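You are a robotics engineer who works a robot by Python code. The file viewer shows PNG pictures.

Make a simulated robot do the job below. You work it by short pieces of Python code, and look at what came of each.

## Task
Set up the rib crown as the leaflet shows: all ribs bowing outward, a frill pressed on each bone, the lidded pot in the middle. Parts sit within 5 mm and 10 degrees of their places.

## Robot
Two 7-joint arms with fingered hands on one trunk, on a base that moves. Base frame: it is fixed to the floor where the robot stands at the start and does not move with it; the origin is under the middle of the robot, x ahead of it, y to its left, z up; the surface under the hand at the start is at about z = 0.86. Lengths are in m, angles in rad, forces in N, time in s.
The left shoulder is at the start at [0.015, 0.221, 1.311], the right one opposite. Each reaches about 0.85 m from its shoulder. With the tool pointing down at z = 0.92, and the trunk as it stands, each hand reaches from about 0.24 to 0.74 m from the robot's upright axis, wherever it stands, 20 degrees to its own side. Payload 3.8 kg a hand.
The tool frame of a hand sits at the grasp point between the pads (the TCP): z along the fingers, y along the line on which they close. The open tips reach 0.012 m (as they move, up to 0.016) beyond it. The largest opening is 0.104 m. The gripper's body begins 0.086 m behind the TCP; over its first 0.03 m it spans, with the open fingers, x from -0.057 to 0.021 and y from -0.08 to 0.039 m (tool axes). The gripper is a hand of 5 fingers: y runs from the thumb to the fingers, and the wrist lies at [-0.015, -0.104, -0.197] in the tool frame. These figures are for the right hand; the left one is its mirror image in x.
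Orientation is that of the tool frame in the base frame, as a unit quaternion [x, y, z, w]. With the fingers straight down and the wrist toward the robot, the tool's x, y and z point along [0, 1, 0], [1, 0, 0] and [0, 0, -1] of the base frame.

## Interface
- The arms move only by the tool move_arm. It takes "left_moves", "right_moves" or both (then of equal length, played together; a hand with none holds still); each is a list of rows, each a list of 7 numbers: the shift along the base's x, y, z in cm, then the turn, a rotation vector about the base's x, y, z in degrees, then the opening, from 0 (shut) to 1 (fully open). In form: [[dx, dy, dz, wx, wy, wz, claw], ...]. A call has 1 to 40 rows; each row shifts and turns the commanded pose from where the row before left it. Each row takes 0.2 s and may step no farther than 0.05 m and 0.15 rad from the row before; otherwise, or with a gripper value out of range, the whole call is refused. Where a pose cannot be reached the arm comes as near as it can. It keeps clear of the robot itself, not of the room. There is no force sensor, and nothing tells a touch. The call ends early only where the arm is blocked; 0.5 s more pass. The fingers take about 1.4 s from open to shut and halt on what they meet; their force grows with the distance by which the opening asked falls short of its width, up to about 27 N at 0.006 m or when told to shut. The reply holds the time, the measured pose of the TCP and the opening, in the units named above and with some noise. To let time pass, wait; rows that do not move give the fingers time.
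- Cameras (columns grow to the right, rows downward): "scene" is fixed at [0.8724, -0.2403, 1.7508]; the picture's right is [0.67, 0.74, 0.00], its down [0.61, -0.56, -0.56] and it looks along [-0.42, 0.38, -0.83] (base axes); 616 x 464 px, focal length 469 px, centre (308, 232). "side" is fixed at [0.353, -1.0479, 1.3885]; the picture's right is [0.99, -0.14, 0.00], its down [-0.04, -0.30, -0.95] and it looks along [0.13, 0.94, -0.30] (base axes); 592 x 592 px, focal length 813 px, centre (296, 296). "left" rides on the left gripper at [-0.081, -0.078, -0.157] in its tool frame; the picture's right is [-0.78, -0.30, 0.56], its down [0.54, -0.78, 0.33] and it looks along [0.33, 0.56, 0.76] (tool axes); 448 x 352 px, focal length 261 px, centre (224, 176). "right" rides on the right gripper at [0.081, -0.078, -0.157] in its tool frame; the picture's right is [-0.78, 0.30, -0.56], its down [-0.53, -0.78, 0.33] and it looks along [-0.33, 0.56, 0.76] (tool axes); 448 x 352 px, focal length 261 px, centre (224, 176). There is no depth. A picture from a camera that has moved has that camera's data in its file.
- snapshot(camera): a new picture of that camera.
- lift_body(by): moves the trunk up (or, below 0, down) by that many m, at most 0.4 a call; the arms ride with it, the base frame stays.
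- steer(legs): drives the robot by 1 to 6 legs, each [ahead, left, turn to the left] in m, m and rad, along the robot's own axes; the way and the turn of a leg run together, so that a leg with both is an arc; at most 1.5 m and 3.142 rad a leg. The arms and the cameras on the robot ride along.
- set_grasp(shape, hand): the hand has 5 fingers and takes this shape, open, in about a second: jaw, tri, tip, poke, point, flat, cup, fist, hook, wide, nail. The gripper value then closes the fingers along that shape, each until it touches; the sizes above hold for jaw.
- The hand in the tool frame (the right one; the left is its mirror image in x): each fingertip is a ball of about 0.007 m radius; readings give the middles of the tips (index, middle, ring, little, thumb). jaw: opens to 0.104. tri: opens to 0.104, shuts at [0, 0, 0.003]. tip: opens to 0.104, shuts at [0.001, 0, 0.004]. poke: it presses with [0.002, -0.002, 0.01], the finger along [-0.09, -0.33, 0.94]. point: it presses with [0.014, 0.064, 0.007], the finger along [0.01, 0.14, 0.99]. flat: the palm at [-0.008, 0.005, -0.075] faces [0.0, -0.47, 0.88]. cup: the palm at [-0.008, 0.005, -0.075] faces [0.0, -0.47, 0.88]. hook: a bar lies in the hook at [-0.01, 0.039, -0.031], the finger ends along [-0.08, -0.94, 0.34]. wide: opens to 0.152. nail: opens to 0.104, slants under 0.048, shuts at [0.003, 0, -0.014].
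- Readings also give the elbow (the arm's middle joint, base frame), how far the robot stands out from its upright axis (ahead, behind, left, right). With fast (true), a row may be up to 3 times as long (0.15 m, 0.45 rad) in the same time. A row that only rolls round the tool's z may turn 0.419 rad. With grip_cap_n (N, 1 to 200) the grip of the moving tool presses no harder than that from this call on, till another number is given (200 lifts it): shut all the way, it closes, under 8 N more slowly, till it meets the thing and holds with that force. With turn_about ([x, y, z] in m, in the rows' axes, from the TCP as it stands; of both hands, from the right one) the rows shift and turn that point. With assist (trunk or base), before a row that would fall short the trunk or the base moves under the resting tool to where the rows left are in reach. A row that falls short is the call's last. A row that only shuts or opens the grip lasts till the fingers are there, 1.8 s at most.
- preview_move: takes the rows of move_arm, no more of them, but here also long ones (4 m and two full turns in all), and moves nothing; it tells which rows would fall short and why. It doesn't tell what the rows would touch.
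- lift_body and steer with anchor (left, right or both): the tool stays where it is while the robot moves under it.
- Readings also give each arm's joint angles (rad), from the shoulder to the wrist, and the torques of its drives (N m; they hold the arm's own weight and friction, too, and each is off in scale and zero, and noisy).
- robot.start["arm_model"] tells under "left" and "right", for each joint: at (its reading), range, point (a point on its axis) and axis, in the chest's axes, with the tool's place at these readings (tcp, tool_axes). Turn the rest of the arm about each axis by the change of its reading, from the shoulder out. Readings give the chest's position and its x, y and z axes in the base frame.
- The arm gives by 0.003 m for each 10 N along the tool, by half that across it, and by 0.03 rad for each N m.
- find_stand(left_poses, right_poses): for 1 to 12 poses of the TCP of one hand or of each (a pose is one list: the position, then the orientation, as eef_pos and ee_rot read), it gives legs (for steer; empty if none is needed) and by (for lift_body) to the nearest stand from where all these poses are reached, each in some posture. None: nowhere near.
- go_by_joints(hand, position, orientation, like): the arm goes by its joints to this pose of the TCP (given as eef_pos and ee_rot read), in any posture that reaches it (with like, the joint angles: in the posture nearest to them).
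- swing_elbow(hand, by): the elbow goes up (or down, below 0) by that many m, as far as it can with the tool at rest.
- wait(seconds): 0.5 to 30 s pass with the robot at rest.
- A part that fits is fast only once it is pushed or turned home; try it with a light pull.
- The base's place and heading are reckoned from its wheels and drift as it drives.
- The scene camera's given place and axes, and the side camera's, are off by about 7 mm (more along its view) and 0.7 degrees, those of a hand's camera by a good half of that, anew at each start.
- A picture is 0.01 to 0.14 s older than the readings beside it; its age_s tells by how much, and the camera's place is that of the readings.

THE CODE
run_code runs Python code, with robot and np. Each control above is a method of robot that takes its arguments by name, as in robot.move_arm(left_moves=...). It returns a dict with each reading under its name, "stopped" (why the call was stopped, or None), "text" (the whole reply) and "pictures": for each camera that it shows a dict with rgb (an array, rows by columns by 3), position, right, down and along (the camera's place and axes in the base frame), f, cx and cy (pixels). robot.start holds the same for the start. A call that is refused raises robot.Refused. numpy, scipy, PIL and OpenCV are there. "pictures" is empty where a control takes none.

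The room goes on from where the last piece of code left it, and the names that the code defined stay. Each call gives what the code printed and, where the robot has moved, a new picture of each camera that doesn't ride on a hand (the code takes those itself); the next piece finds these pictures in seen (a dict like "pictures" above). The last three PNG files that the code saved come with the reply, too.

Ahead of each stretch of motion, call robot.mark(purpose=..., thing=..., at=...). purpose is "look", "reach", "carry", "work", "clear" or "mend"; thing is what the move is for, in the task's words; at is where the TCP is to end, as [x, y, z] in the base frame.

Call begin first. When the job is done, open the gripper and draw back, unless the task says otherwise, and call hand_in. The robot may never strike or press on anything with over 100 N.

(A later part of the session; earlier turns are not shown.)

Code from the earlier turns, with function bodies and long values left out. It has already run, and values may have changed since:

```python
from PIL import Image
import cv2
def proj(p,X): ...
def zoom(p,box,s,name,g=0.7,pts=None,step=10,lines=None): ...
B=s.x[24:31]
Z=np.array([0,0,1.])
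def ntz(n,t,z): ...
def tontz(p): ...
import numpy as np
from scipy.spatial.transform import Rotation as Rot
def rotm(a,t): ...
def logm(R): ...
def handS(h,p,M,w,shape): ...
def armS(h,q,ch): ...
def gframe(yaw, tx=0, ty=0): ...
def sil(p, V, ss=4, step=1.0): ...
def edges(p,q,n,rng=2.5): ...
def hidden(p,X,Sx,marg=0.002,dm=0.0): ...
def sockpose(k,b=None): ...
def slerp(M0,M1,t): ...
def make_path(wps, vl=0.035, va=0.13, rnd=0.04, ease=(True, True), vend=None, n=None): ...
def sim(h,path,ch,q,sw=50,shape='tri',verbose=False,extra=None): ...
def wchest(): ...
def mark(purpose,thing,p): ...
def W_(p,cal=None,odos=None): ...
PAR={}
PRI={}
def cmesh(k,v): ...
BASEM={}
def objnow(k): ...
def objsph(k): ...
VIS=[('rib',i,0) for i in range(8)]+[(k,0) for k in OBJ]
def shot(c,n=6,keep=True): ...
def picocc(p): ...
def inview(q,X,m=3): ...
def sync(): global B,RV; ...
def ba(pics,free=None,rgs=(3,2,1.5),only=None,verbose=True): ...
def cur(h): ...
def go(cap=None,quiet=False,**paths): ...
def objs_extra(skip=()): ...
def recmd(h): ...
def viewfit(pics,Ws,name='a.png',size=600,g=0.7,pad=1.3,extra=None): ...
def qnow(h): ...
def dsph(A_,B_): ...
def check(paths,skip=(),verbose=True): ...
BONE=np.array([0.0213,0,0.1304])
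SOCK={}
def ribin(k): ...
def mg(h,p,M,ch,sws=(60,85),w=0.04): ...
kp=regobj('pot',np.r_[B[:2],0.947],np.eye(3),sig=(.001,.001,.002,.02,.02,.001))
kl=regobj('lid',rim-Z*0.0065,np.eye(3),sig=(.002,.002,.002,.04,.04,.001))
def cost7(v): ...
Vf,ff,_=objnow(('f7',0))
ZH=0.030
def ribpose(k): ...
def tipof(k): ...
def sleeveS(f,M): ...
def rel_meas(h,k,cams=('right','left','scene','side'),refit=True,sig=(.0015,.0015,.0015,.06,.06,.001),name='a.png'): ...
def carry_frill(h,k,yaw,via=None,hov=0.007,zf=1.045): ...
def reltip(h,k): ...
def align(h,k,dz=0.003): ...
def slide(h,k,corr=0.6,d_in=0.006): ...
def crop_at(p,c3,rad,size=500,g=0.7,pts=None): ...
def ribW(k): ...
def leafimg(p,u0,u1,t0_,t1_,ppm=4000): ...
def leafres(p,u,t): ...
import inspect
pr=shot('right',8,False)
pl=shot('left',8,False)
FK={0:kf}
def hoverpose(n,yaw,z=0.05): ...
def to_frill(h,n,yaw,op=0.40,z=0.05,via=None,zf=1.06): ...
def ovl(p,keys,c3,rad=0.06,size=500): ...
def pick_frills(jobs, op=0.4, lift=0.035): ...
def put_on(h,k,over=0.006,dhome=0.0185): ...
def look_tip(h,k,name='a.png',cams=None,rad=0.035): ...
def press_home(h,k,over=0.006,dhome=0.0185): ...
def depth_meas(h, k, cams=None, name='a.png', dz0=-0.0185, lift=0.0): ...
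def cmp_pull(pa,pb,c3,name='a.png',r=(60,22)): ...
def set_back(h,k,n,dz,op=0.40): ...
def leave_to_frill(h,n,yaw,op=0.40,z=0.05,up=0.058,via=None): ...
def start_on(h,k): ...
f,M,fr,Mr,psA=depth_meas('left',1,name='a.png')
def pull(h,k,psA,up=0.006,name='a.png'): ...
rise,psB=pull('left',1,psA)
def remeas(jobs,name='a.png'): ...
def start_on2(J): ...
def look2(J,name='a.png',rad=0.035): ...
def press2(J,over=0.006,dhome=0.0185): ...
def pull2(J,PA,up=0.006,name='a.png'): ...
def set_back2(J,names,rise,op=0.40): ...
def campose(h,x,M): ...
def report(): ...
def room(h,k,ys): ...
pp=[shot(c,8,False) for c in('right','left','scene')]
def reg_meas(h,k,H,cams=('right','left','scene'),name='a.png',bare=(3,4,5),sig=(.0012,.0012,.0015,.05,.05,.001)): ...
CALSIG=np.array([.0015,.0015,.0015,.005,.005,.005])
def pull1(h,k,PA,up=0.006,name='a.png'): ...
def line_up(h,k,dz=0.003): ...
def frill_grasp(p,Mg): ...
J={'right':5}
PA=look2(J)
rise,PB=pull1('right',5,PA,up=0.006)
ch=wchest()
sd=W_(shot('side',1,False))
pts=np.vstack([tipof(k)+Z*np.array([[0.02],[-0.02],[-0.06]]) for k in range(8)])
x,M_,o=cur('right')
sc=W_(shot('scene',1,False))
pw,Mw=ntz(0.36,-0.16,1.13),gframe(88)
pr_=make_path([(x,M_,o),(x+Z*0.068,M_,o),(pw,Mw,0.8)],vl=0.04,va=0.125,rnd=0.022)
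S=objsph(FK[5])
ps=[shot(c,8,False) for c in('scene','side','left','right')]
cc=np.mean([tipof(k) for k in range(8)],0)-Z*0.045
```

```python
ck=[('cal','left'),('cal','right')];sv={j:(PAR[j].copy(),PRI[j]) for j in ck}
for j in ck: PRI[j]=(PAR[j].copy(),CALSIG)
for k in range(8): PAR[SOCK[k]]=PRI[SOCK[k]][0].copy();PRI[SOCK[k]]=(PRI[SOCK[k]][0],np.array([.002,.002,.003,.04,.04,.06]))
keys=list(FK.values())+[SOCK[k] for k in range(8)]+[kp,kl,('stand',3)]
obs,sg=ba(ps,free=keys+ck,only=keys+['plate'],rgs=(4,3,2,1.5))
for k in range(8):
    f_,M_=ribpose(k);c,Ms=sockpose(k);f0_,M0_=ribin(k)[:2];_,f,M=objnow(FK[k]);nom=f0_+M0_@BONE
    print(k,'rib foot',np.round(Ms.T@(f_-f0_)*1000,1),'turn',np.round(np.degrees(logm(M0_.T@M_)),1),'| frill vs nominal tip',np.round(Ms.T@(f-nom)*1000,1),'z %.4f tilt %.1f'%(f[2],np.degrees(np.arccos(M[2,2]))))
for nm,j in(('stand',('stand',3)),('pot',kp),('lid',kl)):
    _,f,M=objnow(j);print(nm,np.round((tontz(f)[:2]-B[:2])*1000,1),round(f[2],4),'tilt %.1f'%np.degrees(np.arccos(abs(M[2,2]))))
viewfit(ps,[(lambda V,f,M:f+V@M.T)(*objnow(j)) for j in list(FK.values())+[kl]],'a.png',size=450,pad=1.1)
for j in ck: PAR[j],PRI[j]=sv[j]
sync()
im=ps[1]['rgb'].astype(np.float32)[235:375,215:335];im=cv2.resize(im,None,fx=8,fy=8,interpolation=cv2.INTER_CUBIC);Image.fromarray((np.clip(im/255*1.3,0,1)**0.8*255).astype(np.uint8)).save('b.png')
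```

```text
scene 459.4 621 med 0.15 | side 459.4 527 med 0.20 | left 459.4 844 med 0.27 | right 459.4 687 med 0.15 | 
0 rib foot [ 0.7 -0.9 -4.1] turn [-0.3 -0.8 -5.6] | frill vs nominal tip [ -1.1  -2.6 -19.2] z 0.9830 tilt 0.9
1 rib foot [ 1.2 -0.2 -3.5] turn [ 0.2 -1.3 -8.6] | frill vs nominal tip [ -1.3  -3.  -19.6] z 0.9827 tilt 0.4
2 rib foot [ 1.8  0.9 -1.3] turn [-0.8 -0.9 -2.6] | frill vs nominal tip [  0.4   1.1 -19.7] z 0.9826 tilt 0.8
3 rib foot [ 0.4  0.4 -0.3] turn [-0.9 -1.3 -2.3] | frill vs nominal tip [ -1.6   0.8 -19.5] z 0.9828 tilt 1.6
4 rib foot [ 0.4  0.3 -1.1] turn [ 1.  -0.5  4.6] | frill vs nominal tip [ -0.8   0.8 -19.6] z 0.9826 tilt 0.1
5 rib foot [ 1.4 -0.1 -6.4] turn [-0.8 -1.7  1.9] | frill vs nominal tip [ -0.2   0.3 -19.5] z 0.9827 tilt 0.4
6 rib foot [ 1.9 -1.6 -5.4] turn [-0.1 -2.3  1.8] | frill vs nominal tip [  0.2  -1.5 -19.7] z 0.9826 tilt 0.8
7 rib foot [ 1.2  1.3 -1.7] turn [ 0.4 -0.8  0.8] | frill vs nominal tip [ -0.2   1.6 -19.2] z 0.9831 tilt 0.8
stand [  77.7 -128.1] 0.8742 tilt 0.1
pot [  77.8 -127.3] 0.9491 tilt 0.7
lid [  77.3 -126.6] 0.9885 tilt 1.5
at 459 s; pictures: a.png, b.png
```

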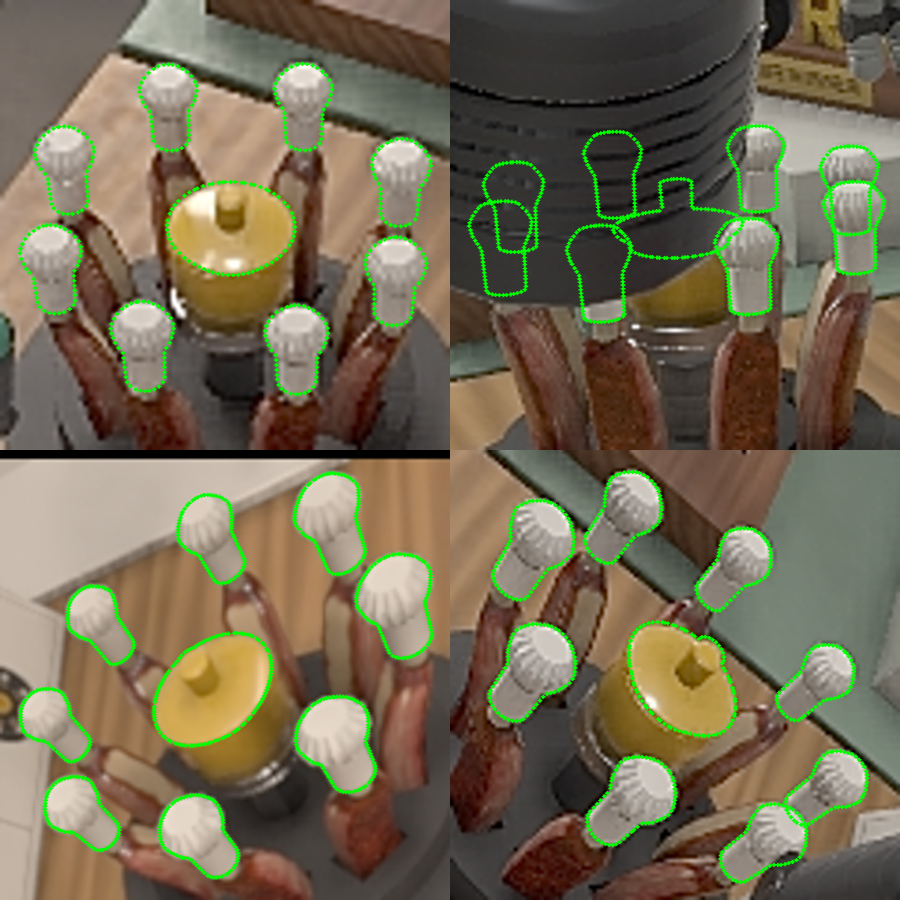

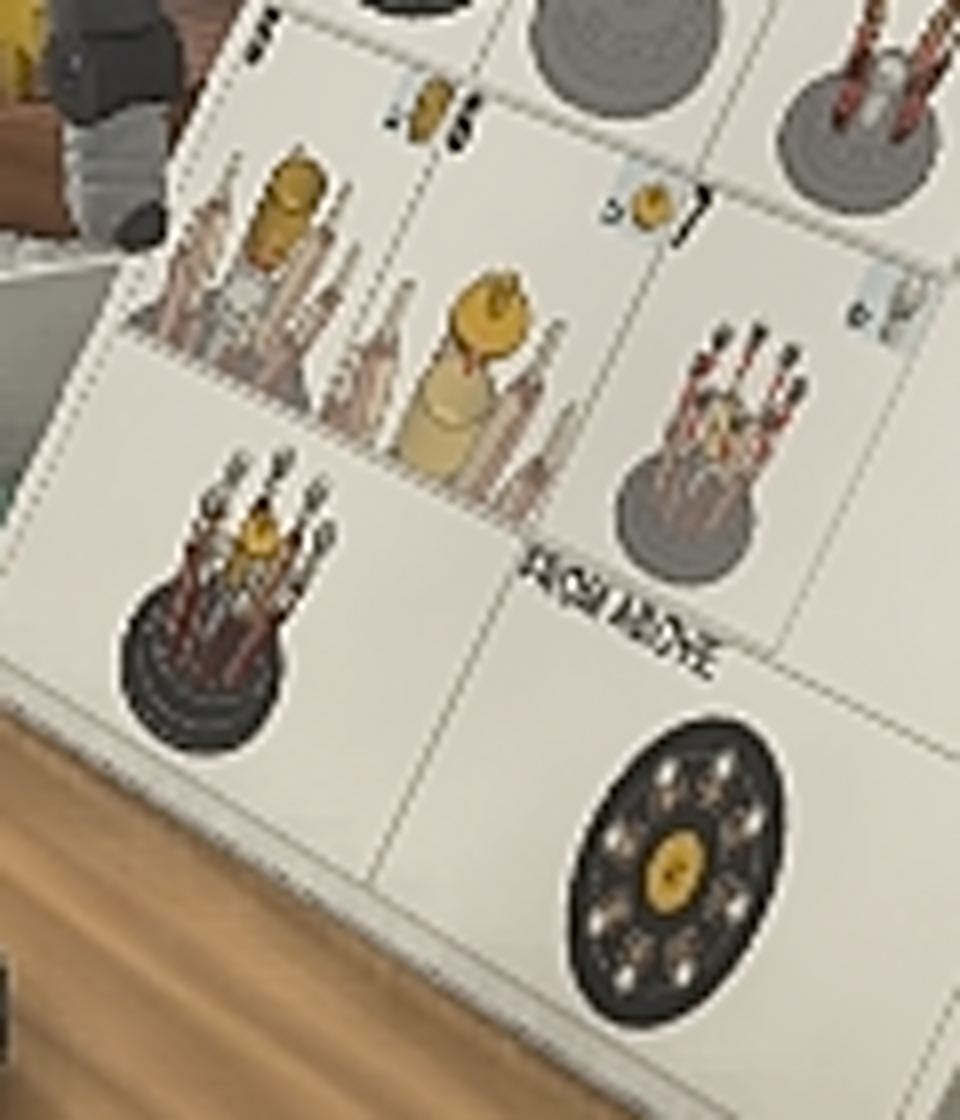

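```python
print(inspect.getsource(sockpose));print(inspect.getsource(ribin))
Vr=cmesh('rib',PAR['ribshape']);print(Vr.shape)
for r in Vr[::max(1,len(Vr)//22)]: print(np.round(r[:,2].mean()*1000,1),np.round([r[:,0].min()*1000,r[:,0].max()*1000,r[:,1].min()*1000,r[:,1].max()*1000],1))
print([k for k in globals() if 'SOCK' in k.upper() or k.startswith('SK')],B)
ps=[shot(c,16,False) for c in('scene','side','left','right')]
rows=[]
for k in(0,1):
    c,Ms=sockpose(k);rows.append(np.hstack([crop_at(p,c+Z*0.03,0.055,450,0.55) for p in ps]))
Image.fromarray(np.vstack(rows)).save('a.png')
```

```text
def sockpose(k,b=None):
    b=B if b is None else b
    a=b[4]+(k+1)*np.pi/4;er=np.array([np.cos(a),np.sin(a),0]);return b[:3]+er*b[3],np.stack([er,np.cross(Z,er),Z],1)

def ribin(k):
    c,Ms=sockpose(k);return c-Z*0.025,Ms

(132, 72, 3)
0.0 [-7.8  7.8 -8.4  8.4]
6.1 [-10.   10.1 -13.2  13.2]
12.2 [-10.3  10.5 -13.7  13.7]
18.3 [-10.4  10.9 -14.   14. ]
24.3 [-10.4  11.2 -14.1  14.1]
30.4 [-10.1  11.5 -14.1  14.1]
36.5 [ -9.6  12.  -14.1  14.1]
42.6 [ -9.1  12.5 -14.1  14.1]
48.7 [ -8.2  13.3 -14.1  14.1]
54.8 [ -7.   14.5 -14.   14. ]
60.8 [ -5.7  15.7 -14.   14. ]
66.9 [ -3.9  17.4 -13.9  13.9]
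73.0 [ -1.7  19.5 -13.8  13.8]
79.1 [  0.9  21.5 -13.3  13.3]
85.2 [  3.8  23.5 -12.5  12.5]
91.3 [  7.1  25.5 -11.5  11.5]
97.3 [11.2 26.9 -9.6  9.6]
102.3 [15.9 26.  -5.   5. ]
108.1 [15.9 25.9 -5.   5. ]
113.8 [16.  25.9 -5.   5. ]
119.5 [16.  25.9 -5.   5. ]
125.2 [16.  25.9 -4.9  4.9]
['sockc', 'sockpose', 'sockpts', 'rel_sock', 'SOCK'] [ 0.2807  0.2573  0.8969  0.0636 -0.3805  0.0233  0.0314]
at 459 s; pictures: a.png
```

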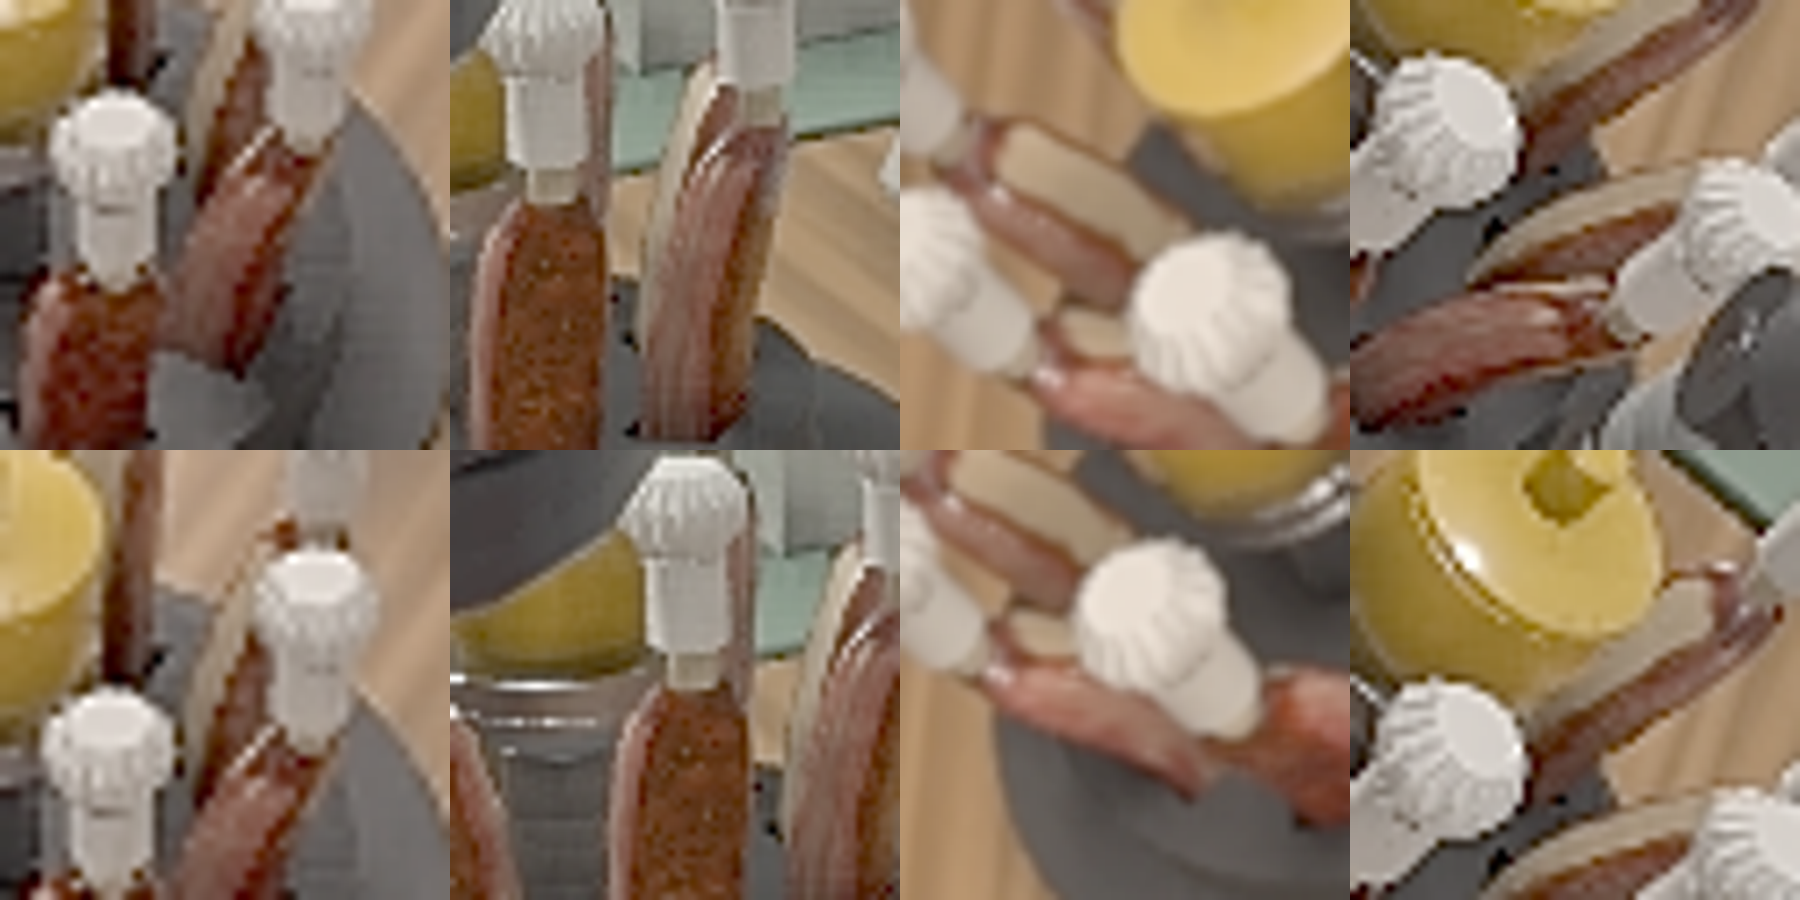

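```python
sv={j:(PAR[j].copy(),PRI[j]) for j in ck+[('cal','scene'),('cal','side')]}
for j in ck: PRI[j]=(PAR[j].copy(),CALSIG)
keys=list(FK.values())+[kp,kl]
obs,sg=ba(ps,free=keys+ck,only=keys+['plate'],rgs=(3,2,1.5));QS=[W_(p) for p in ps]
for j in ck: PAR[j],PRI[j]=sv[j]
sync()
from scipy.optimize import least_squares
OC=picocc(ps[0]);Vflat=Vr.reshape(-1,3)
def rib_from(k,v):
    # v: twist, tilt x, tilt y, dx, dy of the frill's foot; the rib hangs from its measured frill
    c,Ms=sockpose(k);M=Ms@Rot.from_rotvec([v[1],v[2],0]).as_matrix()@rotm(Z,v[0]);_,ff,_=objnow(FK[k]);tip=ff+Ms@[v[3],v[4],0]+M[:,2]*0.0190;return tip-M@BONE,M
def twist_fit(k,tw0=0.0,use=(0,1,2,3),fix=False):
    oth=np.vstack([OC]+[objsph(j)+[0,0,0,0.001] for j in VIS if j!=SOCK[k]]);v=np.array([tw0,0,0,0,0.])
    for rg in(3,2,1.5,1.2):
        f,M=rib_from(k,v);Wd=f+Vr@M.T;O=[]
        for i in use:
            q=QS[i];kk=1 if i<2 else 1.5;idx,n=sil(q,Wd,step=1.0)
            if len(idx)==0: continue
            X=Wd.reshape(-1,3)[idx];e,w=edges(q,proj(q,X),n,rg*kk);w=w*~hidden(q,X,oth,0.002)*(X[:,2]>B[2]+0.002)*(Vflat[idx,2]<0.108);m=w>0
            if m.sum()>5: O.append((q,idx[m],n[m],e[m],w[m]/(0.5*kk)/max(1,np.sqrt(m.sum()/25))))
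        def res(u):
            f,M=rib_from(k,u);return np.concatenate([((proj(q,f+Vflat[idx]@M.T)-e)*n).sum(1)*w for q,idx,n,e,w in O]+[u[1:3]/0.012,u[3:]/0.0004,[(u[0]-tw0)/(1e-4 if fix else 0.3)]])
        r=least_squares(res,v,loss='soft_l1',f_scale=0.7,x_scale=[.02,.01,.01,.001,.001]);v=r.x
    s=np.sqrt(np.diag(np.linalg.inv(r.jac.T@r.jac)));f,M=rib_from(k,v);c,Ms=sockpose(k)
    return v,s,np.round(Ms.T@(f-c)*1000,1),[len(o[1]) for o in O]
for k in range(8):
    out=[]
    for t0_ in(-0.15,0,0.1):
        v,s,ft,n_=twist_fit(k,t0_);out.append(round(np.degrees(v[0]),1))
    print(k,'twist',out,'+-%.1f'%np.degrees(s[0]),'tilt',np.round(np.degrees(v[1:3]),1),'foot',ft,n_)
```

```text
scene 459.4 461 med 0.13 | side 459.4 300 med 0.12 | left 459.4 636 med 0.25 | right 459.4 506 med 0.15 | 
0 twist [np.float64(-7.2), np.float64(-7.8), np.float64(-13.3)] +-2.8 tilt [-1.5 -1. ] foot [  1.8  -0.8 -25.7] [27, 20, 36, 22]
1 twist [np.float64(-11.3), np.float64(-11.7), np.float64(-10.3)] +-2.8 tilt [-0.8 -1. ] foot [  1.2  -1.1 -26. ] [15, 26, 37, 33]
2 twist [np.float64(-1.9), np.float64(-1.9), np.float64(-1.9)] +-2.3 tilt [-0.2 -0.8] foot [  1.8   1.5 -25.9] [30, 39]
3 twist [np.float64(-6.0), np.float64(-4.4), np.float64(-4.8)] +-3.2 tilt [-0.7  0.1] foot [ -1.8   1.3 -25.4] [29, 38, 34]
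4 twist [np.float64(4.5), np.float64(5.1), np.float64(5.1)] +-1.1 tilt [ 0.4 -0.6] foot [  0.7  -0.4 -25.7] [18, 37, 46, 28]
5 twist [np.float64(-2.9), np.float64(-2.7), np.float64(-2.4)] +-1.7 tilt [-0.2 -1. ] foot [  1.9   0.8 -25.8] [23, 60, 33, 45]
6 twist [np.float64(-2.7), np.float64(-2.8), np.float64(-2.1)] +-2.3 tilt [-0.5 -0.2] foot [  0.6  -1.7 -25.7] [31, 75, 44, 33]
7 twist [np.float64(0.9), np.float64(0.8), np.float64(1.0)] +-1.4 tilt [-0.  -0.9] foot [  1.7   0.7 -25.5] [31, 74, 20, 50]
at 459 s; pictures: none, as the robot has not moved
```

```python
print(psA[0]['cam'],psA[0]['st']['t'],psB[0]['st']['t'])
def sockrect(k,n=14):
    c,Ms=sockpose(k);a,b=B[5]/2,B[6]/2;C=np.array([[a,b,0],[-a,b,0],[-a,-b,0],[a,-b,0],[a,b,0]])
    return c+np.vstack([np.linspace(C[i],C[i+1],n) for i in range(4)])@Ms.T
ims=[]
for p in(psA[0],psB[0]):
    c,Ms=sockpose(1);ims.append(np.vstack([crop_at(p,c+Z*0.015,0.05,600,0.5),crop_at(p,c+Z*0.015,0.05,600,0.5,pts=np.vstack([sockrect(k) for k in(0,1,2)]))]))
Image.fromarray(np.hstack(ims)).save('a.png')
```

```text
left 383.0 384.1
at 459 s; pictures: a.png
```

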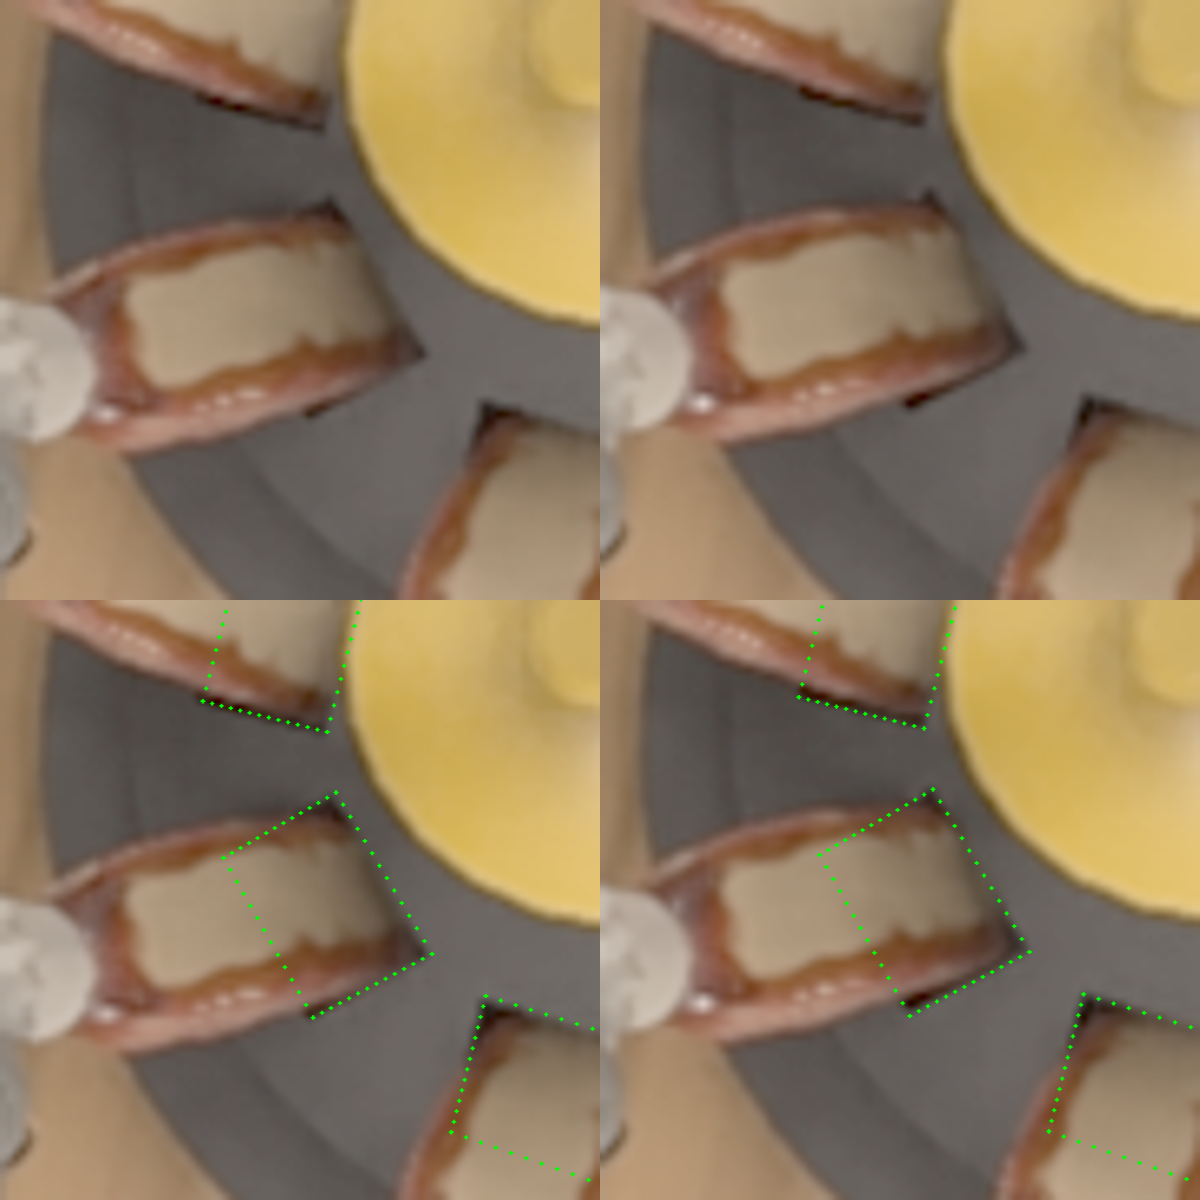

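```python
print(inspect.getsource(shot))
found={}
def walk(o,nm,d=0):
    if isinstance(o,dict) and 'rgb' in o and 'st' in o: found.setdefault((o['cam'],o['st']['t']),(nm,o));return
    if d>2: return
    if isinstance(o,dict):
        for k_,v_ in list(o.items())[:3000]: walk(v_,nm,d+1)
    elif isinstance(o,(list,tuple)):
        for v_ in o[:3000]: walk(v_,nm,d+1)
for nm,o_ in list(globals().items()):
    if nm not in('found','__builtins__'): walk(o_,nm)
print([(k_,v_[0]) for k_,v_ in sorted(found.items(),key=lambda a:a[0][1]) if k_[1]>340])
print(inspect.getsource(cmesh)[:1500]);print(PAR['ribshape'])
```

```text
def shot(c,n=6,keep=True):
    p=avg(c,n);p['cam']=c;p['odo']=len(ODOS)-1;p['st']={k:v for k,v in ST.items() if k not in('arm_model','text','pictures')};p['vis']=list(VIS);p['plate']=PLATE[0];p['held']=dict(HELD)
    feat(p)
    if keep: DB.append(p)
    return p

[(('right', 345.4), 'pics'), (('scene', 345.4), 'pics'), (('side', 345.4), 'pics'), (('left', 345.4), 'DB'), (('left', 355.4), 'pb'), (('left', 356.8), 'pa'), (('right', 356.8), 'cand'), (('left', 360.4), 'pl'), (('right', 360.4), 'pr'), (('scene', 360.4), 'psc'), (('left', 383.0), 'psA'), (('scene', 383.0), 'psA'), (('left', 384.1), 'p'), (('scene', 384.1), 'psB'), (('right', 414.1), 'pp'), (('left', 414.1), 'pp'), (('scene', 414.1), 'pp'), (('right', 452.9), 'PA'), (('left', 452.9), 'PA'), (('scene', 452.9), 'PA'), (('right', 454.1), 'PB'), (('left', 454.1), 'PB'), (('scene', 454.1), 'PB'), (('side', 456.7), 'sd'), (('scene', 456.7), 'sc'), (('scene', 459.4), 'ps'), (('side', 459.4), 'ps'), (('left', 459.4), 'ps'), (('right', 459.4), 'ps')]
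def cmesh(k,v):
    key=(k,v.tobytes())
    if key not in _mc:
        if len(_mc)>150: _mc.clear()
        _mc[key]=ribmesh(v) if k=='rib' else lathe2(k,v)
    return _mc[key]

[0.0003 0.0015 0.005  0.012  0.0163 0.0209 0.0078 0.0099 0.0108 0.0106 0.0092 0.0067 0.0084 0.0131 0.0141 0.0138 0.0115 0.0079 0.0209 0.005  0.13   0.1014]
at 459 s; pictures: none, as the robot has not moved
```

```python
def regpic(p):
    if p['cam'] in('scene','side'): return W_(p)
    j=('cal',p['cam']);s0=(PAR[j].copy(),PRI[j]);PRI[j]=(PAR[j].copy(),CALSIG);only=[k for k in list(FK.values())+[kp,kl] if k in p['vis']]+['plate']
    try: ba([p],free=[j],only=only,rgs=(4,3,2,1.5),verbose=False);q=W_(p)
    finally: PAR[j],PRI[j]=s0;sync()
    return q
def occ_of(p,k): return np.vstack([picocc(p)]+[objsph(j)+[0,0,0,0.001] for j in p['vis'] if j!=SOCK[k] and j in PAR and j[-1]>0])
for k in range(8): f,M=rib_from(k,np.zeros(5));PAR[SOCK[k]]=np.r_[f,logm(M@BASEM[SOCK[k]].T)]
VIEWS={nm:(p,regpic(p)) for nm,p in dict(r360=pr,l360=pl,l383=psA[0],r414=pp[0],l414=pp[1],r452=PA['right'],l452=PA['left'],sc=ps[0],sd=ps[1],l459=ps[2],r459=ps[3]).items()}
def twist_fit2(k,names,tw0=0.0,fix=False,stilt=0.012):
    v=np.array([tw0,0,0,0,0.]);oc={nm:occ_of(VIEWS[nm][0],k) for nm in names}
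    for rg in(3,2,1.5,1.2):
        f,M=rib_from(k,v);Wd=f+Vr@M.T;O=[]
        for nm in names:
            p,q=VIEWS[nm];kk=1 if p['cam'] in('scene','side') else 1.5;idx,n=sil(q,Wd,step=1.0)
            if len(idx)==0: continue
            X=Wd.reshape(-1,3)[idx];m=inview(q,X)
            if m.sum()<6: continue
            idx,n,X=idx[m],n[m],X[m];e,w=edges(q,proj(q,X),n,rg*kk);w=w*~hidden(q,X,oc[nm],0.002)*(X[:,2]>B[2]+0.002)*(Vflat[idx,2]<0.108);m=w>0
            if m.sum()>5: O.append((q,idx[m],n[m],e[m],w[m]/(0.5*kk)/max(1,np.sqrt(m.sum()/25)),nm))
        def res(u):
            f,M=rib_from(k,u);return np.concatenate([((proj(q,f+Vflat[idx]@M.T)-e)*n).sum(1)*w for q,idx,n,e,w,_ in O]+[u[1:3]/stilt,u[3:]/0.0004,[(u[0]-tw0)/(1e-4 if fix else 0.3)]])
        r=least_squares(res,v,loss='soft_l1',f_scale=0.7,x_scale=[.02,.01,.01,.001,.001]);v=r.x
    s=np.sqrt(np.diag(np.linalg.inv(r.jac.T@r.jac)));f,M=rib_from(k,v);c,Ms=sockpose(k)
    print(k,'twist %.1f +-%.1f'%(np.degrees(v[0]),np.degrees(s[0])),'tilt',np.round(np.degrees(v[1:3]),1),'d',np.round(v[3:]*1000,1),'foot',np.round(Ms.T@(f-c)*1000,1),{o[5]:len(o[1]) for o in O});return v
late=['r414','l414','r452','l452','sc','sd','l459','r459']
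for t0_ in(-0.18,-0.05):
    v0=twist_fit2(0,['r360','l360','l383']+late,t0_);v1=twist_fit2(1,late,t0_)
for k in(2,6,7): twist_fit2(k,late)
for k in(3,4): twist_fit2(k,late[2:])
twist_fit2(5,late[4:])
rows=[]
for k,v,names in((0,v0,['r360','l360','l383','sd']),(1,v1,['r414','l414','l459','r459'])):
    f,M=rib_from(k,v);Wd=f+Vr@M.T;ims=[]
    for nm in names:
        q=VIEWS[nm][1];idx,_=sil(q,Wd,step=1.5);c3=f+M@[0.005,0,0.07];c=proj(q,c3[None])[0];r=int(0.055*q['f']/((c3-q['position'])@q['along']));box=(int(c[0])-r,int(c[1])-r,int(c[0])+r,int(c[1])+r)
        ims.append(cv2.resize(zoom(q,box,450/(2*r),None,0.6,pts=Wd.reshape(-1,3)[idx],step=0),(450,450)))
    rows.append(np.hstack(ims))
Image.fromarray(np.vstack(rows)).save('a.png')
```

```text
0 twist -1.4 +-1.6 tilt [ 1.1 -1.5] d [0.8 0. ] foot [  2.8   0.1 -25.8] {'r360': 94, 'l360': 79, 'l383': 72, 'l414': 37, 'l452': 36, 'sc': 30, 'sd': 19, 'l459': 37, 'r459': 22}
1 twist -14.1 +-2.1 tilt [-1.1 -0.6] d [ 0.1 -1.2] foot [  0.7  -1.3 -25.9] {'r414': 14, 'l414': 37, 'l452': 37, 'sc': 16, 'sd': 25, 'l459': 35, 'r459': 33}
0 twist -0.1 +-1.7 tilt [ 1.5 -1.5] d [1. 0.] foot [  3.    0.3 -25.7] {'r360': 97, 'l360': 78, 'l383': 73, 'l414': 35, 'l452': 35, 'sc': 30, 'sd': 19, 'l459': 36, 'r459': 23}
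1 twist -14.9 +-2.0 tilt [-1.4 -0.5] d [ 0.  -1.2] foot [  0.4  -1.5 -25.8] {'r414': 15, 'l414': 37, 'l452': 37, 'sc': 17, 'sd': 25, 'l459': 36, 'r459': 34}
2 twist -1.1 +-1.5 tilt [-0.1 -0.5] d [0.2 0.1] foot [  1.5   1.3 -25.8] {'r414': 62, 'l414': 37, 'l452': 37, 'sc': 30, 'l459': 37}
6 twist 0.5 +-1.5 tilt [ 0.1 -0.2] d [0.  0.1] foot [  0.7  -1.3 -25.7] {'r452': 34, 'l452': 44, 'sc': 31, 'sd': 76, 'l459': 43, 'r459': 34}
7 twist 0.7 +-1.4 tilt [-0. -1.] d [ 0.  -0.5] foot [  1.8   0.8 -25.6] {'l452': 20, 'sc': 31, 'sd': 72, 'l459': 20, 'r459': 50}
3 twist -7.7 +-2.8 tilt [-1.6  0.3] d [-0.   0.1] foot [ -2.    0.7 -25.3] {'l452': 39, 'sc': 29, 'l459': 38, 'r459': 37}
4 twist 3.5 +-0.9 tilt [ 0.4 -0.9] d [ 0.1 -0.2] foot [  1.2  -0.  -25.8] {'r452': 66, 'l452': 45, 'sc': 15, 'sd': 37, 'l459': 45, 'r459': 28}
5 twist -2.4 +-1.7 tilt [-0.2 -1. ] d [ 0.1 -0. ] foot [  1.9   0.8 -25.8] {'sc': 23, 'sd': 59, 'l459': 33, 'r459': 45}
at 459 s; pictures: a.png
```

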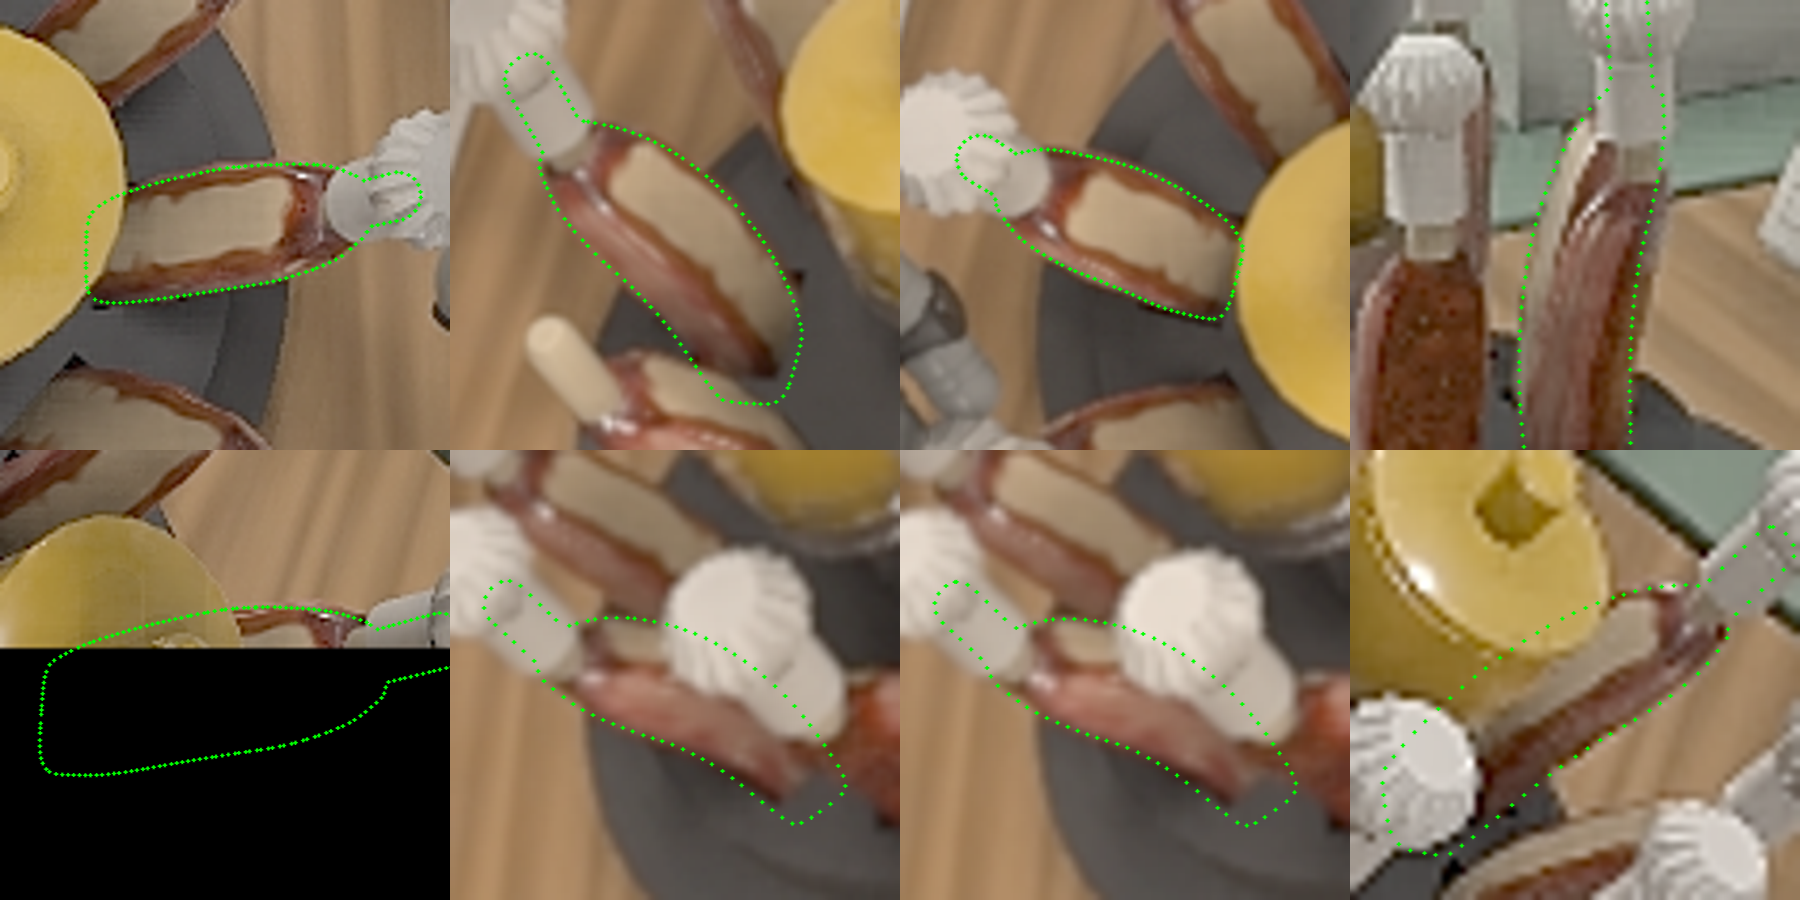

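```python
def rigid_fit(k,pics,up=0.0,tw0=0.0):
    # rib and frill as one body, free in all but a weak prior
    c,Ms=sockpose(k);VF=Vf+[BONE[0],0,BONE[2]-0.019];QQ=[(p,regpic(p)) for p in pics];v=np.array([tw0,0,0,0,0,-0.0257+up])
    pose=lambda u:(c+Ms@u[3:],Ms@Rot.from_rotvec([u[1],u[2],0]).as_matrix()@rotm(Z,u[0]))
    for rg in(4,3,2,1.5,1.2):
        f,M=pose(v);O=[];fs=np.c_[f+(VF[::4].mean(1))@M.T,np.linalg.norm(VF[::4]-VF[::4].mean(1)[:,None],axis=-1).max(1)]
        for p,q in QQ:
            oc=np.vstack([picocc({**p,'held':{}})]+[objsph(j)+[0,0,0,0.001] for j in p['vis'] if j not in(SOCK[k],FK[k]) and j[-1]>0]);kk=1 if p['cam'] in('scene','side') else 1.5
            for V,ex in((Vr,fs),(VF,np.zeros((0,4)))):
                Wd=f+V@M.T;idx,n=sil(q,Wd,step=1.0);X=Wd.reshape(-1,3)[idx];e,w=edges(q,proj(q,X),n,rg*kk);w=w*~hidden(q,X,np.vstack([oc,ex]),0.001)*(X[:,2]>B[2]+0.002)*((V is VF)|(V.reshape(-1,3)[idx,2]<0.108));m=w>0
                if m.sum()>5: O.append((q,V.reshape(-1,3)[idx[m]],n[m],e[m],w[m]/(0.5*kk)/max(1,np.sqrt(m.sum()/25))))
        def res(u):
            f,M=pose(u);return np.concatenate([((proj(q,f+X@M.T)-e)*n).sum(1)*w for q,X,n,e,w in O]+[[(u[0]-tw0)/0.3],u[1:3]/0.02,u[3:5]/0.0015,[(u[5]+0.0257-up)/0.001]])
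        r=least_squares(res,v,loss='soft_l1',f_scale=0.7,x_scale=[.02,.01,.01,.001,.001,.001]);v=r.x
    s=np.sqrt(np.diag(np.linalg.inv(r.jac.T@r.jac)));f,M=pose(v);ff=f+M@[BONE[0],0,BONE[2]-0.019]
    print(k,'twist %.1f +-%.1f'%(np.degrees(v[0]),np.degrees(s[0])),'tilt',np.round(np.degrees(v[1:3]),1),'foot',np.round(v[3:]*1000,1),'frill',np.round(Ms.T@(ff-c)*1000,1),[len(o[1]) for o in O]);return f,M,QQ,VF
c,Ms=sockpose(1);print('frill now',np.round(Ms.T@(objnow(FK[1])[1]-c)*1000,1))
ims=[]
for pics,up in((psA,0),(psB,0.005)):
    for t0_ in(-0.2,0): f,M,QQ,VF=rigid_fit(1,pics,up,t0_)
    q=QQ[0][1];pts=np.vstack([(lambda Wd:Wd.reshape(-1,3)[sil(q,Wd,step=1.5)[0]])(f+V@M.T) for V in(Vr,VF)]);c3=f+M@[0.01,0,0.09];cc_=proj(q,c3[None])[0];r=60;box=(int(cc_[0])-r,int(cc_[1])-r,int(cc_[0])+r,int(cc_[1])+r)
    ims.append(cv2.resize(zoom(q,box,700/(2*r),None,0.6,pts=pts,step=0),(700,700)))
for t0_ in(-0.2,0): rigid_fit(1,[ps[0],ps[2],ps[3]],0,t0_)
Image.fromarray(np.hstack(ims)).save('a.png')
```

```text
frill now [20.  -3.1 85.8]
1 twist -3.3 +-2.5 tilt [0.6 0.1] foot [  0.4   0.5 -26.4] frill [21.9 -1.8 85. ] [80, 54, 19, 19]
1 twist -1.7 +-2.7 tilt [ 0.8 -0. ] foot [  0.7   0.5 -26.3] frill [21.9 -1.8 85.1] [80, 54, 19, 17]
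1 twist -1.5 +-2.7 tilt [ 0.7 -0.7] foot [  0.6  -0.3 -21.5] frill [20.7 -2.2 90.1] [80, 44, 22, 18]
1 twist -1.3 +-2.9 tilt [ 0.8 -0.6] foot [  0.5  -0.1 -21.5] frill [20.6 -2.2 90.1] [80, 42, 24, 15]
1 twist -11.7 +-2.7 tilt [-1.  -0.8] foot [  0.9  -1.3 -26. ] frill [20.2 -3.7 85.8] [15, 43, 39, 68, 37, 55]
1 twist -11.6 +-2.7 tilt [-1.  -0.8] foot [  0.9  -1.3 -26. ] frill [20.2 -3.7 85.8] [17, 42, 40, 68, 37, 55]
at 459 s; pictures: a.png
```

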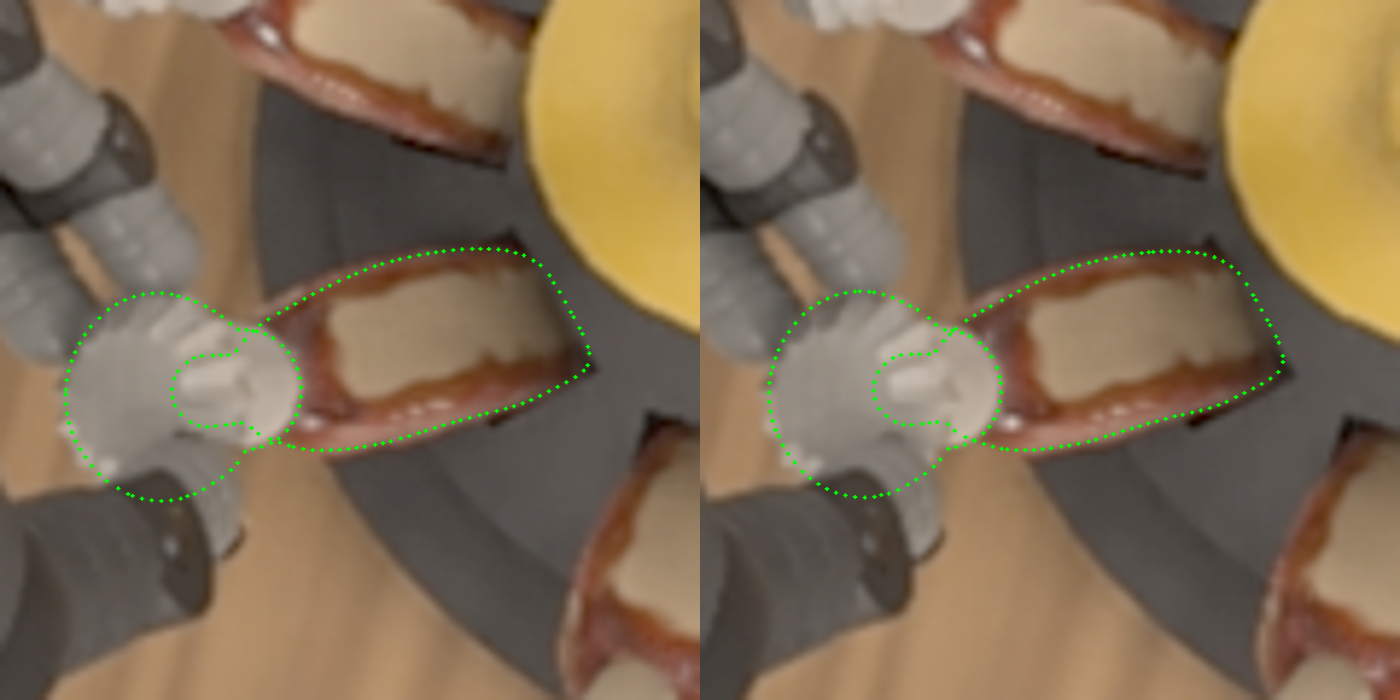

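```python
src=inspect.getsource(twist_fit2).replace('u[1:3]/stilt','u[1:3]/np.array([stilt,0.012])').replace('def twist_fit2','def twist_fit3');exec(src)
for st_ in(0.001,0.005):
    print('tilt prior',st_)
    twist_fit3(0,['r360','l360','l383']+late,-0.05,stilt=st_);twist_fit3(0,late,-0.05,stilt=st_)
    for t0_ in(-0.18,0): v1=twist_fit3(1,late,t0_,stilt=st_)
    twist_fit3(1,['l414','l452','l459'],-0.1,stilt=st_);twist_fit3(1,['r414','r459','sc'],-0.1,stilt=st_)
    for k in(2,6,7): twist_fit3(k,late,stilt=st_)
    for k in(3,4): twist_fit3(k,late[2:],stilt=st_)
    twist_fit3(5,late[4:],stilt=st_)
print([np.round(np.degrees(sockpose(k)[1].T@objnow(FK[k])[2][:,2])[:2],1) for k in range(8)])
```

```text
tilt prior 0.001
0 twist -4.4 +-1.0 tilt [ 0.  -1.6] d [0.6 0.3] foot [  2.8  -0.7 -25.8] {'r360': 95, 'l360': 80, 'l383': 73, 'l414': 36, 'l452': 37, 'sc': 29, 'sd': 19, 'l459': 36, 'r459': 23}
0 twist -14.3 +-2.2 tilt [-0.  -0.5] d [ 1.1 -0.7] foot [  1.7   1.9 -25.4] {'l414': 35, 'l452': 35, 'sc': 22, 'sd': 19, 'l459': 36, 'r459': 23}
1 twist -12.0 +-1.4 tilt [-0.  -1.1] d [ 0.  -1.5] foot [  1.3  -0.2 -25.9] {'r414': 15, 'l414': 37, 'l452': 37, 'sc': 16, 'sd': 24, 'l459': 35, 'r459': 34}
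1 twist -12.3 +-1.3 tilt [-0.  -0.9] d [ 0.1 -1.5] foot [  1.1  -0.1 -25.9] {'r414': 15, 'l414': 37, 'l452': 37, 'sc': 15, 'sd': 25, 'l459': 36, 'r459': 34}
1 twist -17.6 +-3.1 tilt [0.  0.4] d [-0.2  0.1] foot [ -1.2   3.4 -25.4] {'l414': 38, 'l452': 37, 'l459': 38}
1 twist -13.1 +-2.0 tilt [-0.  -0.8] d [ 0. -2.] foot [  0.9  -0.3 -25.9] {'r414': 16, 'r459': 34, 'sc': 17}
2 twist -0.7 +-1.1 tilt [-0.  -0.5] d [0.2 0.1] foot [  1.5   1.4 -25.8] {'r414': 62, 'l414': 37, 'l452': 37, 'sc': 30, 'l459': 38}
6 twist 0.0 +-0.9 tilt [-0.  -0.3] d [-0.   0.1] foot [  0.7  -1.4 -25.8] {'r452': 32, 'l452': 42, 'sc': 31, 'sd': 76, 'l459': 45, 'r459': 32}
7 twist 1.1 +-1.2 tilt [ 0. -1.] d [ 0.  -0.5] foot [  1.7   0.8 -25.6] {'l452': 20, 'sc': 32, 'sd': 72, 'l459': 20, 'r459': 49}
3 twist -3.6 +-1.5 tilt [-0.   0.5] d [ 0.  -0.1] foot [ -2.7   2.1 -25.2] {'l452': 38, 'sc': 30, 'l459': 38, 'r459': 35}
4 twist 3.4 +-0.9 tilt [ 0.  -0.8] d [ 0.2 -0.1] foot [  1.1  -0.5 -25.8] {'r452': 64, 'l452': 44, 'sc': 16, 'sd': 36, 'l459': 45, 'r459': 29}
5 twist -1.8 +-1.3 tilt [-0. -1.] d [ 0.1 -0.1] foot [  1.8   0.9 -25.8] {'sc': 23, 'sd': 59, 'l459': 33, 'r459': 45}
tilt prior 0.005
0 twist -3.1 +-1.6 tilt [ 0.5 -1.5] d [0.8 0.2] foot [  2.7  -0.4 -25.7] {'r360': 93, 'l360': 81, 'l383': 74, 'l414': 37, 'l452': 36, 'sc': 29, 'sd': 19, 'l459': 36, 'r459': 24}
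0 twist -24.0 +-2.5 tilt [-2.2  0.5] d [-0.1 -0.3] foot [ -0.2   1.5 -25.3] {'l414': 35, 'l452': 35, 'sc': 29, 'sd': 19, 'l459': 36, 'r459': 24}
1 twist -12.7 +-1.5 tilt [-0.2 -0.8] d [ 0.1 -1.5] foot [  0.9  -0.4 -25.9] {'r414': 15, 'l414': 38, 'l452': 37, 'sc': 14, 'sd': 25, 'l459': 36, 'r459': 35}
1 twist -12.9 +-1.5 tilt [-0.2 -0.8] d [ 0.1 -1.5] foot [  0.9  -0.4 -25.9] {'r414': 16, 'l414': 37, 'l452': 36, 'sc': 15, 'sd': 24, 'l459': 36, 'r459': 35}
1 twist -17.6 +-3.2 tilt [0.  0.4] d [-0.2  0.1] foot [ -1.3   3.5 -25.4] {'l414': 37, 'l452': 37, 'l459': 39}
1 twist -13.2 +-2.2 tilt [-0.2 -0.9] d [ 0.1 -1.9] foot [  1.   -0.5 -25.9] {'r414': 16, 'r459': 34, 'sc': 16}
2 twist -0.7 +-1.2 tilt [-0.  -0.6] d [0.2 0.1] foot [  1.5   1.4 -25.8] {'r414': 63, 'l414': 38, 'l452': 38, 'sc': 30, 'l459': 36}
6 twist 0.2 +-1.1 tilt [ 0.  -0.2] d [0.1 0.1] foot [  0.6  -1.4 -25.7] {'r452': 34, 'l452': 42, 'sc': 32, 'sd': 76, 'l459': 44, 'r459': 34}
7 twist 0.7 +-1.3 tilt [-0. -1.] d [ 0.  -0.6] foot [  1.7   0.8 -25.6] {'l452': 19, 'sc': 31, 'sd': 72, 'l459': 20, 'r459': 50}
3 twist -4.0 +-2.1 tilt [-0.3  0.3] d [ 0.  -0.1] foot [ -2.2   1.7 -25.3] {'l452': 39, 'sc': 29, 'l459': 38, 'r459': 36}
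4 twist 3.4 +-0.9 tilt [ 0.1 -0.9] d [ 0.2 -0.1] foot [  1.1  -0.3 -25.8] {'r452': 64, 'l452': 46, 'sc': 16, 'sd': 38, 'l459': 43, 'r459': 29}
5 twist -2.0 +-1.4 tilt [-0.1 -1. ] d [ 0.1 -0. ] foot [  1.9   0.9 -25.8] {'sc': 23, 'sd': 59, 'l459': 33, 'r459': 45}
[array([ 0.5, -0.6]), array([-0.2, -0.2]), array([-0.7,  0.2]), array([-1.5,  0.6]), array([-0.2, -0.1]), array([0. , 0.3]), array([-0.7,  0.3]), array([ 0.6, -0.5])]
at 459 s; pictures: none, as the robot has not moved
```

```python
recmd('left');ch=wchest();f1_=objnow(FK[1])[1]
for y in(-30,-20,-10,0,10):
    Mg=gframe(y);c=f1_+Z*(ZH+0.0035)-Mg[:,1]*0.0012;hs=handS('left',c,Mg,0.042,'tri');q=campose('left',c+Z*0.035,Mg);cs,Ms=sockpose(1)
    print(y,round(float(mg('left',c,Mg,ch,sws=(95,))),2),round(objs_extra([FK[1],SOCK[1]])(hs,0)['parts'],3),'cam in socket axes',np.round(Ms.T@(q['position']-cs),3),'socket hidden',int(hidden(q,sockrect(1),np.vstack([objsph(kl),objsph(kp)]),0).sum()))
Mg=gframe(-12);cg=f1_+Z*(ZH+0.0035)-Mg[:,1]*0.0012;x,M_,o=cur('left')
pl_=make_path([(x,M_,o),(cg+Z*0.07+(x-cg)*[0.15,0.15,0],slerp(M_,Mg,0.9),0.40),(cg+Z*0.035,Mg,0.40)],vl=0.04,va=0.13,rnd=0.025)
print(check({'left':pl_}))
```

```text
-30 0.52 0.017 cam in socket axes [-0.078  0.053  0.311] socket hidden 0
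-20 0.58 0.017 cam in socket axes [-0.087  0.035  0.311] socket hidden 10
-10 0.68 0.019 cam in socket axes [-0.092  0.016  0.311] socket hidden 18
0 0.77 0.022 cam in socket axes [-0.093 -0.004  0.311] socket hidden 19
10 0.77 0.026 cam in socket axes [-0.091 -0.023  0.311] socket hidden 14
left 10 {'parts': (0.021, 9), 'jm': (0.629, 9), '-dq': (-0.329, 5)} [ 1.65  0.57 -1.94  1.74  1.06 -0.75  0.9 ] 104
  hands apart min 0.202 at 9
True
at 459 s; pictures: scene, side
```

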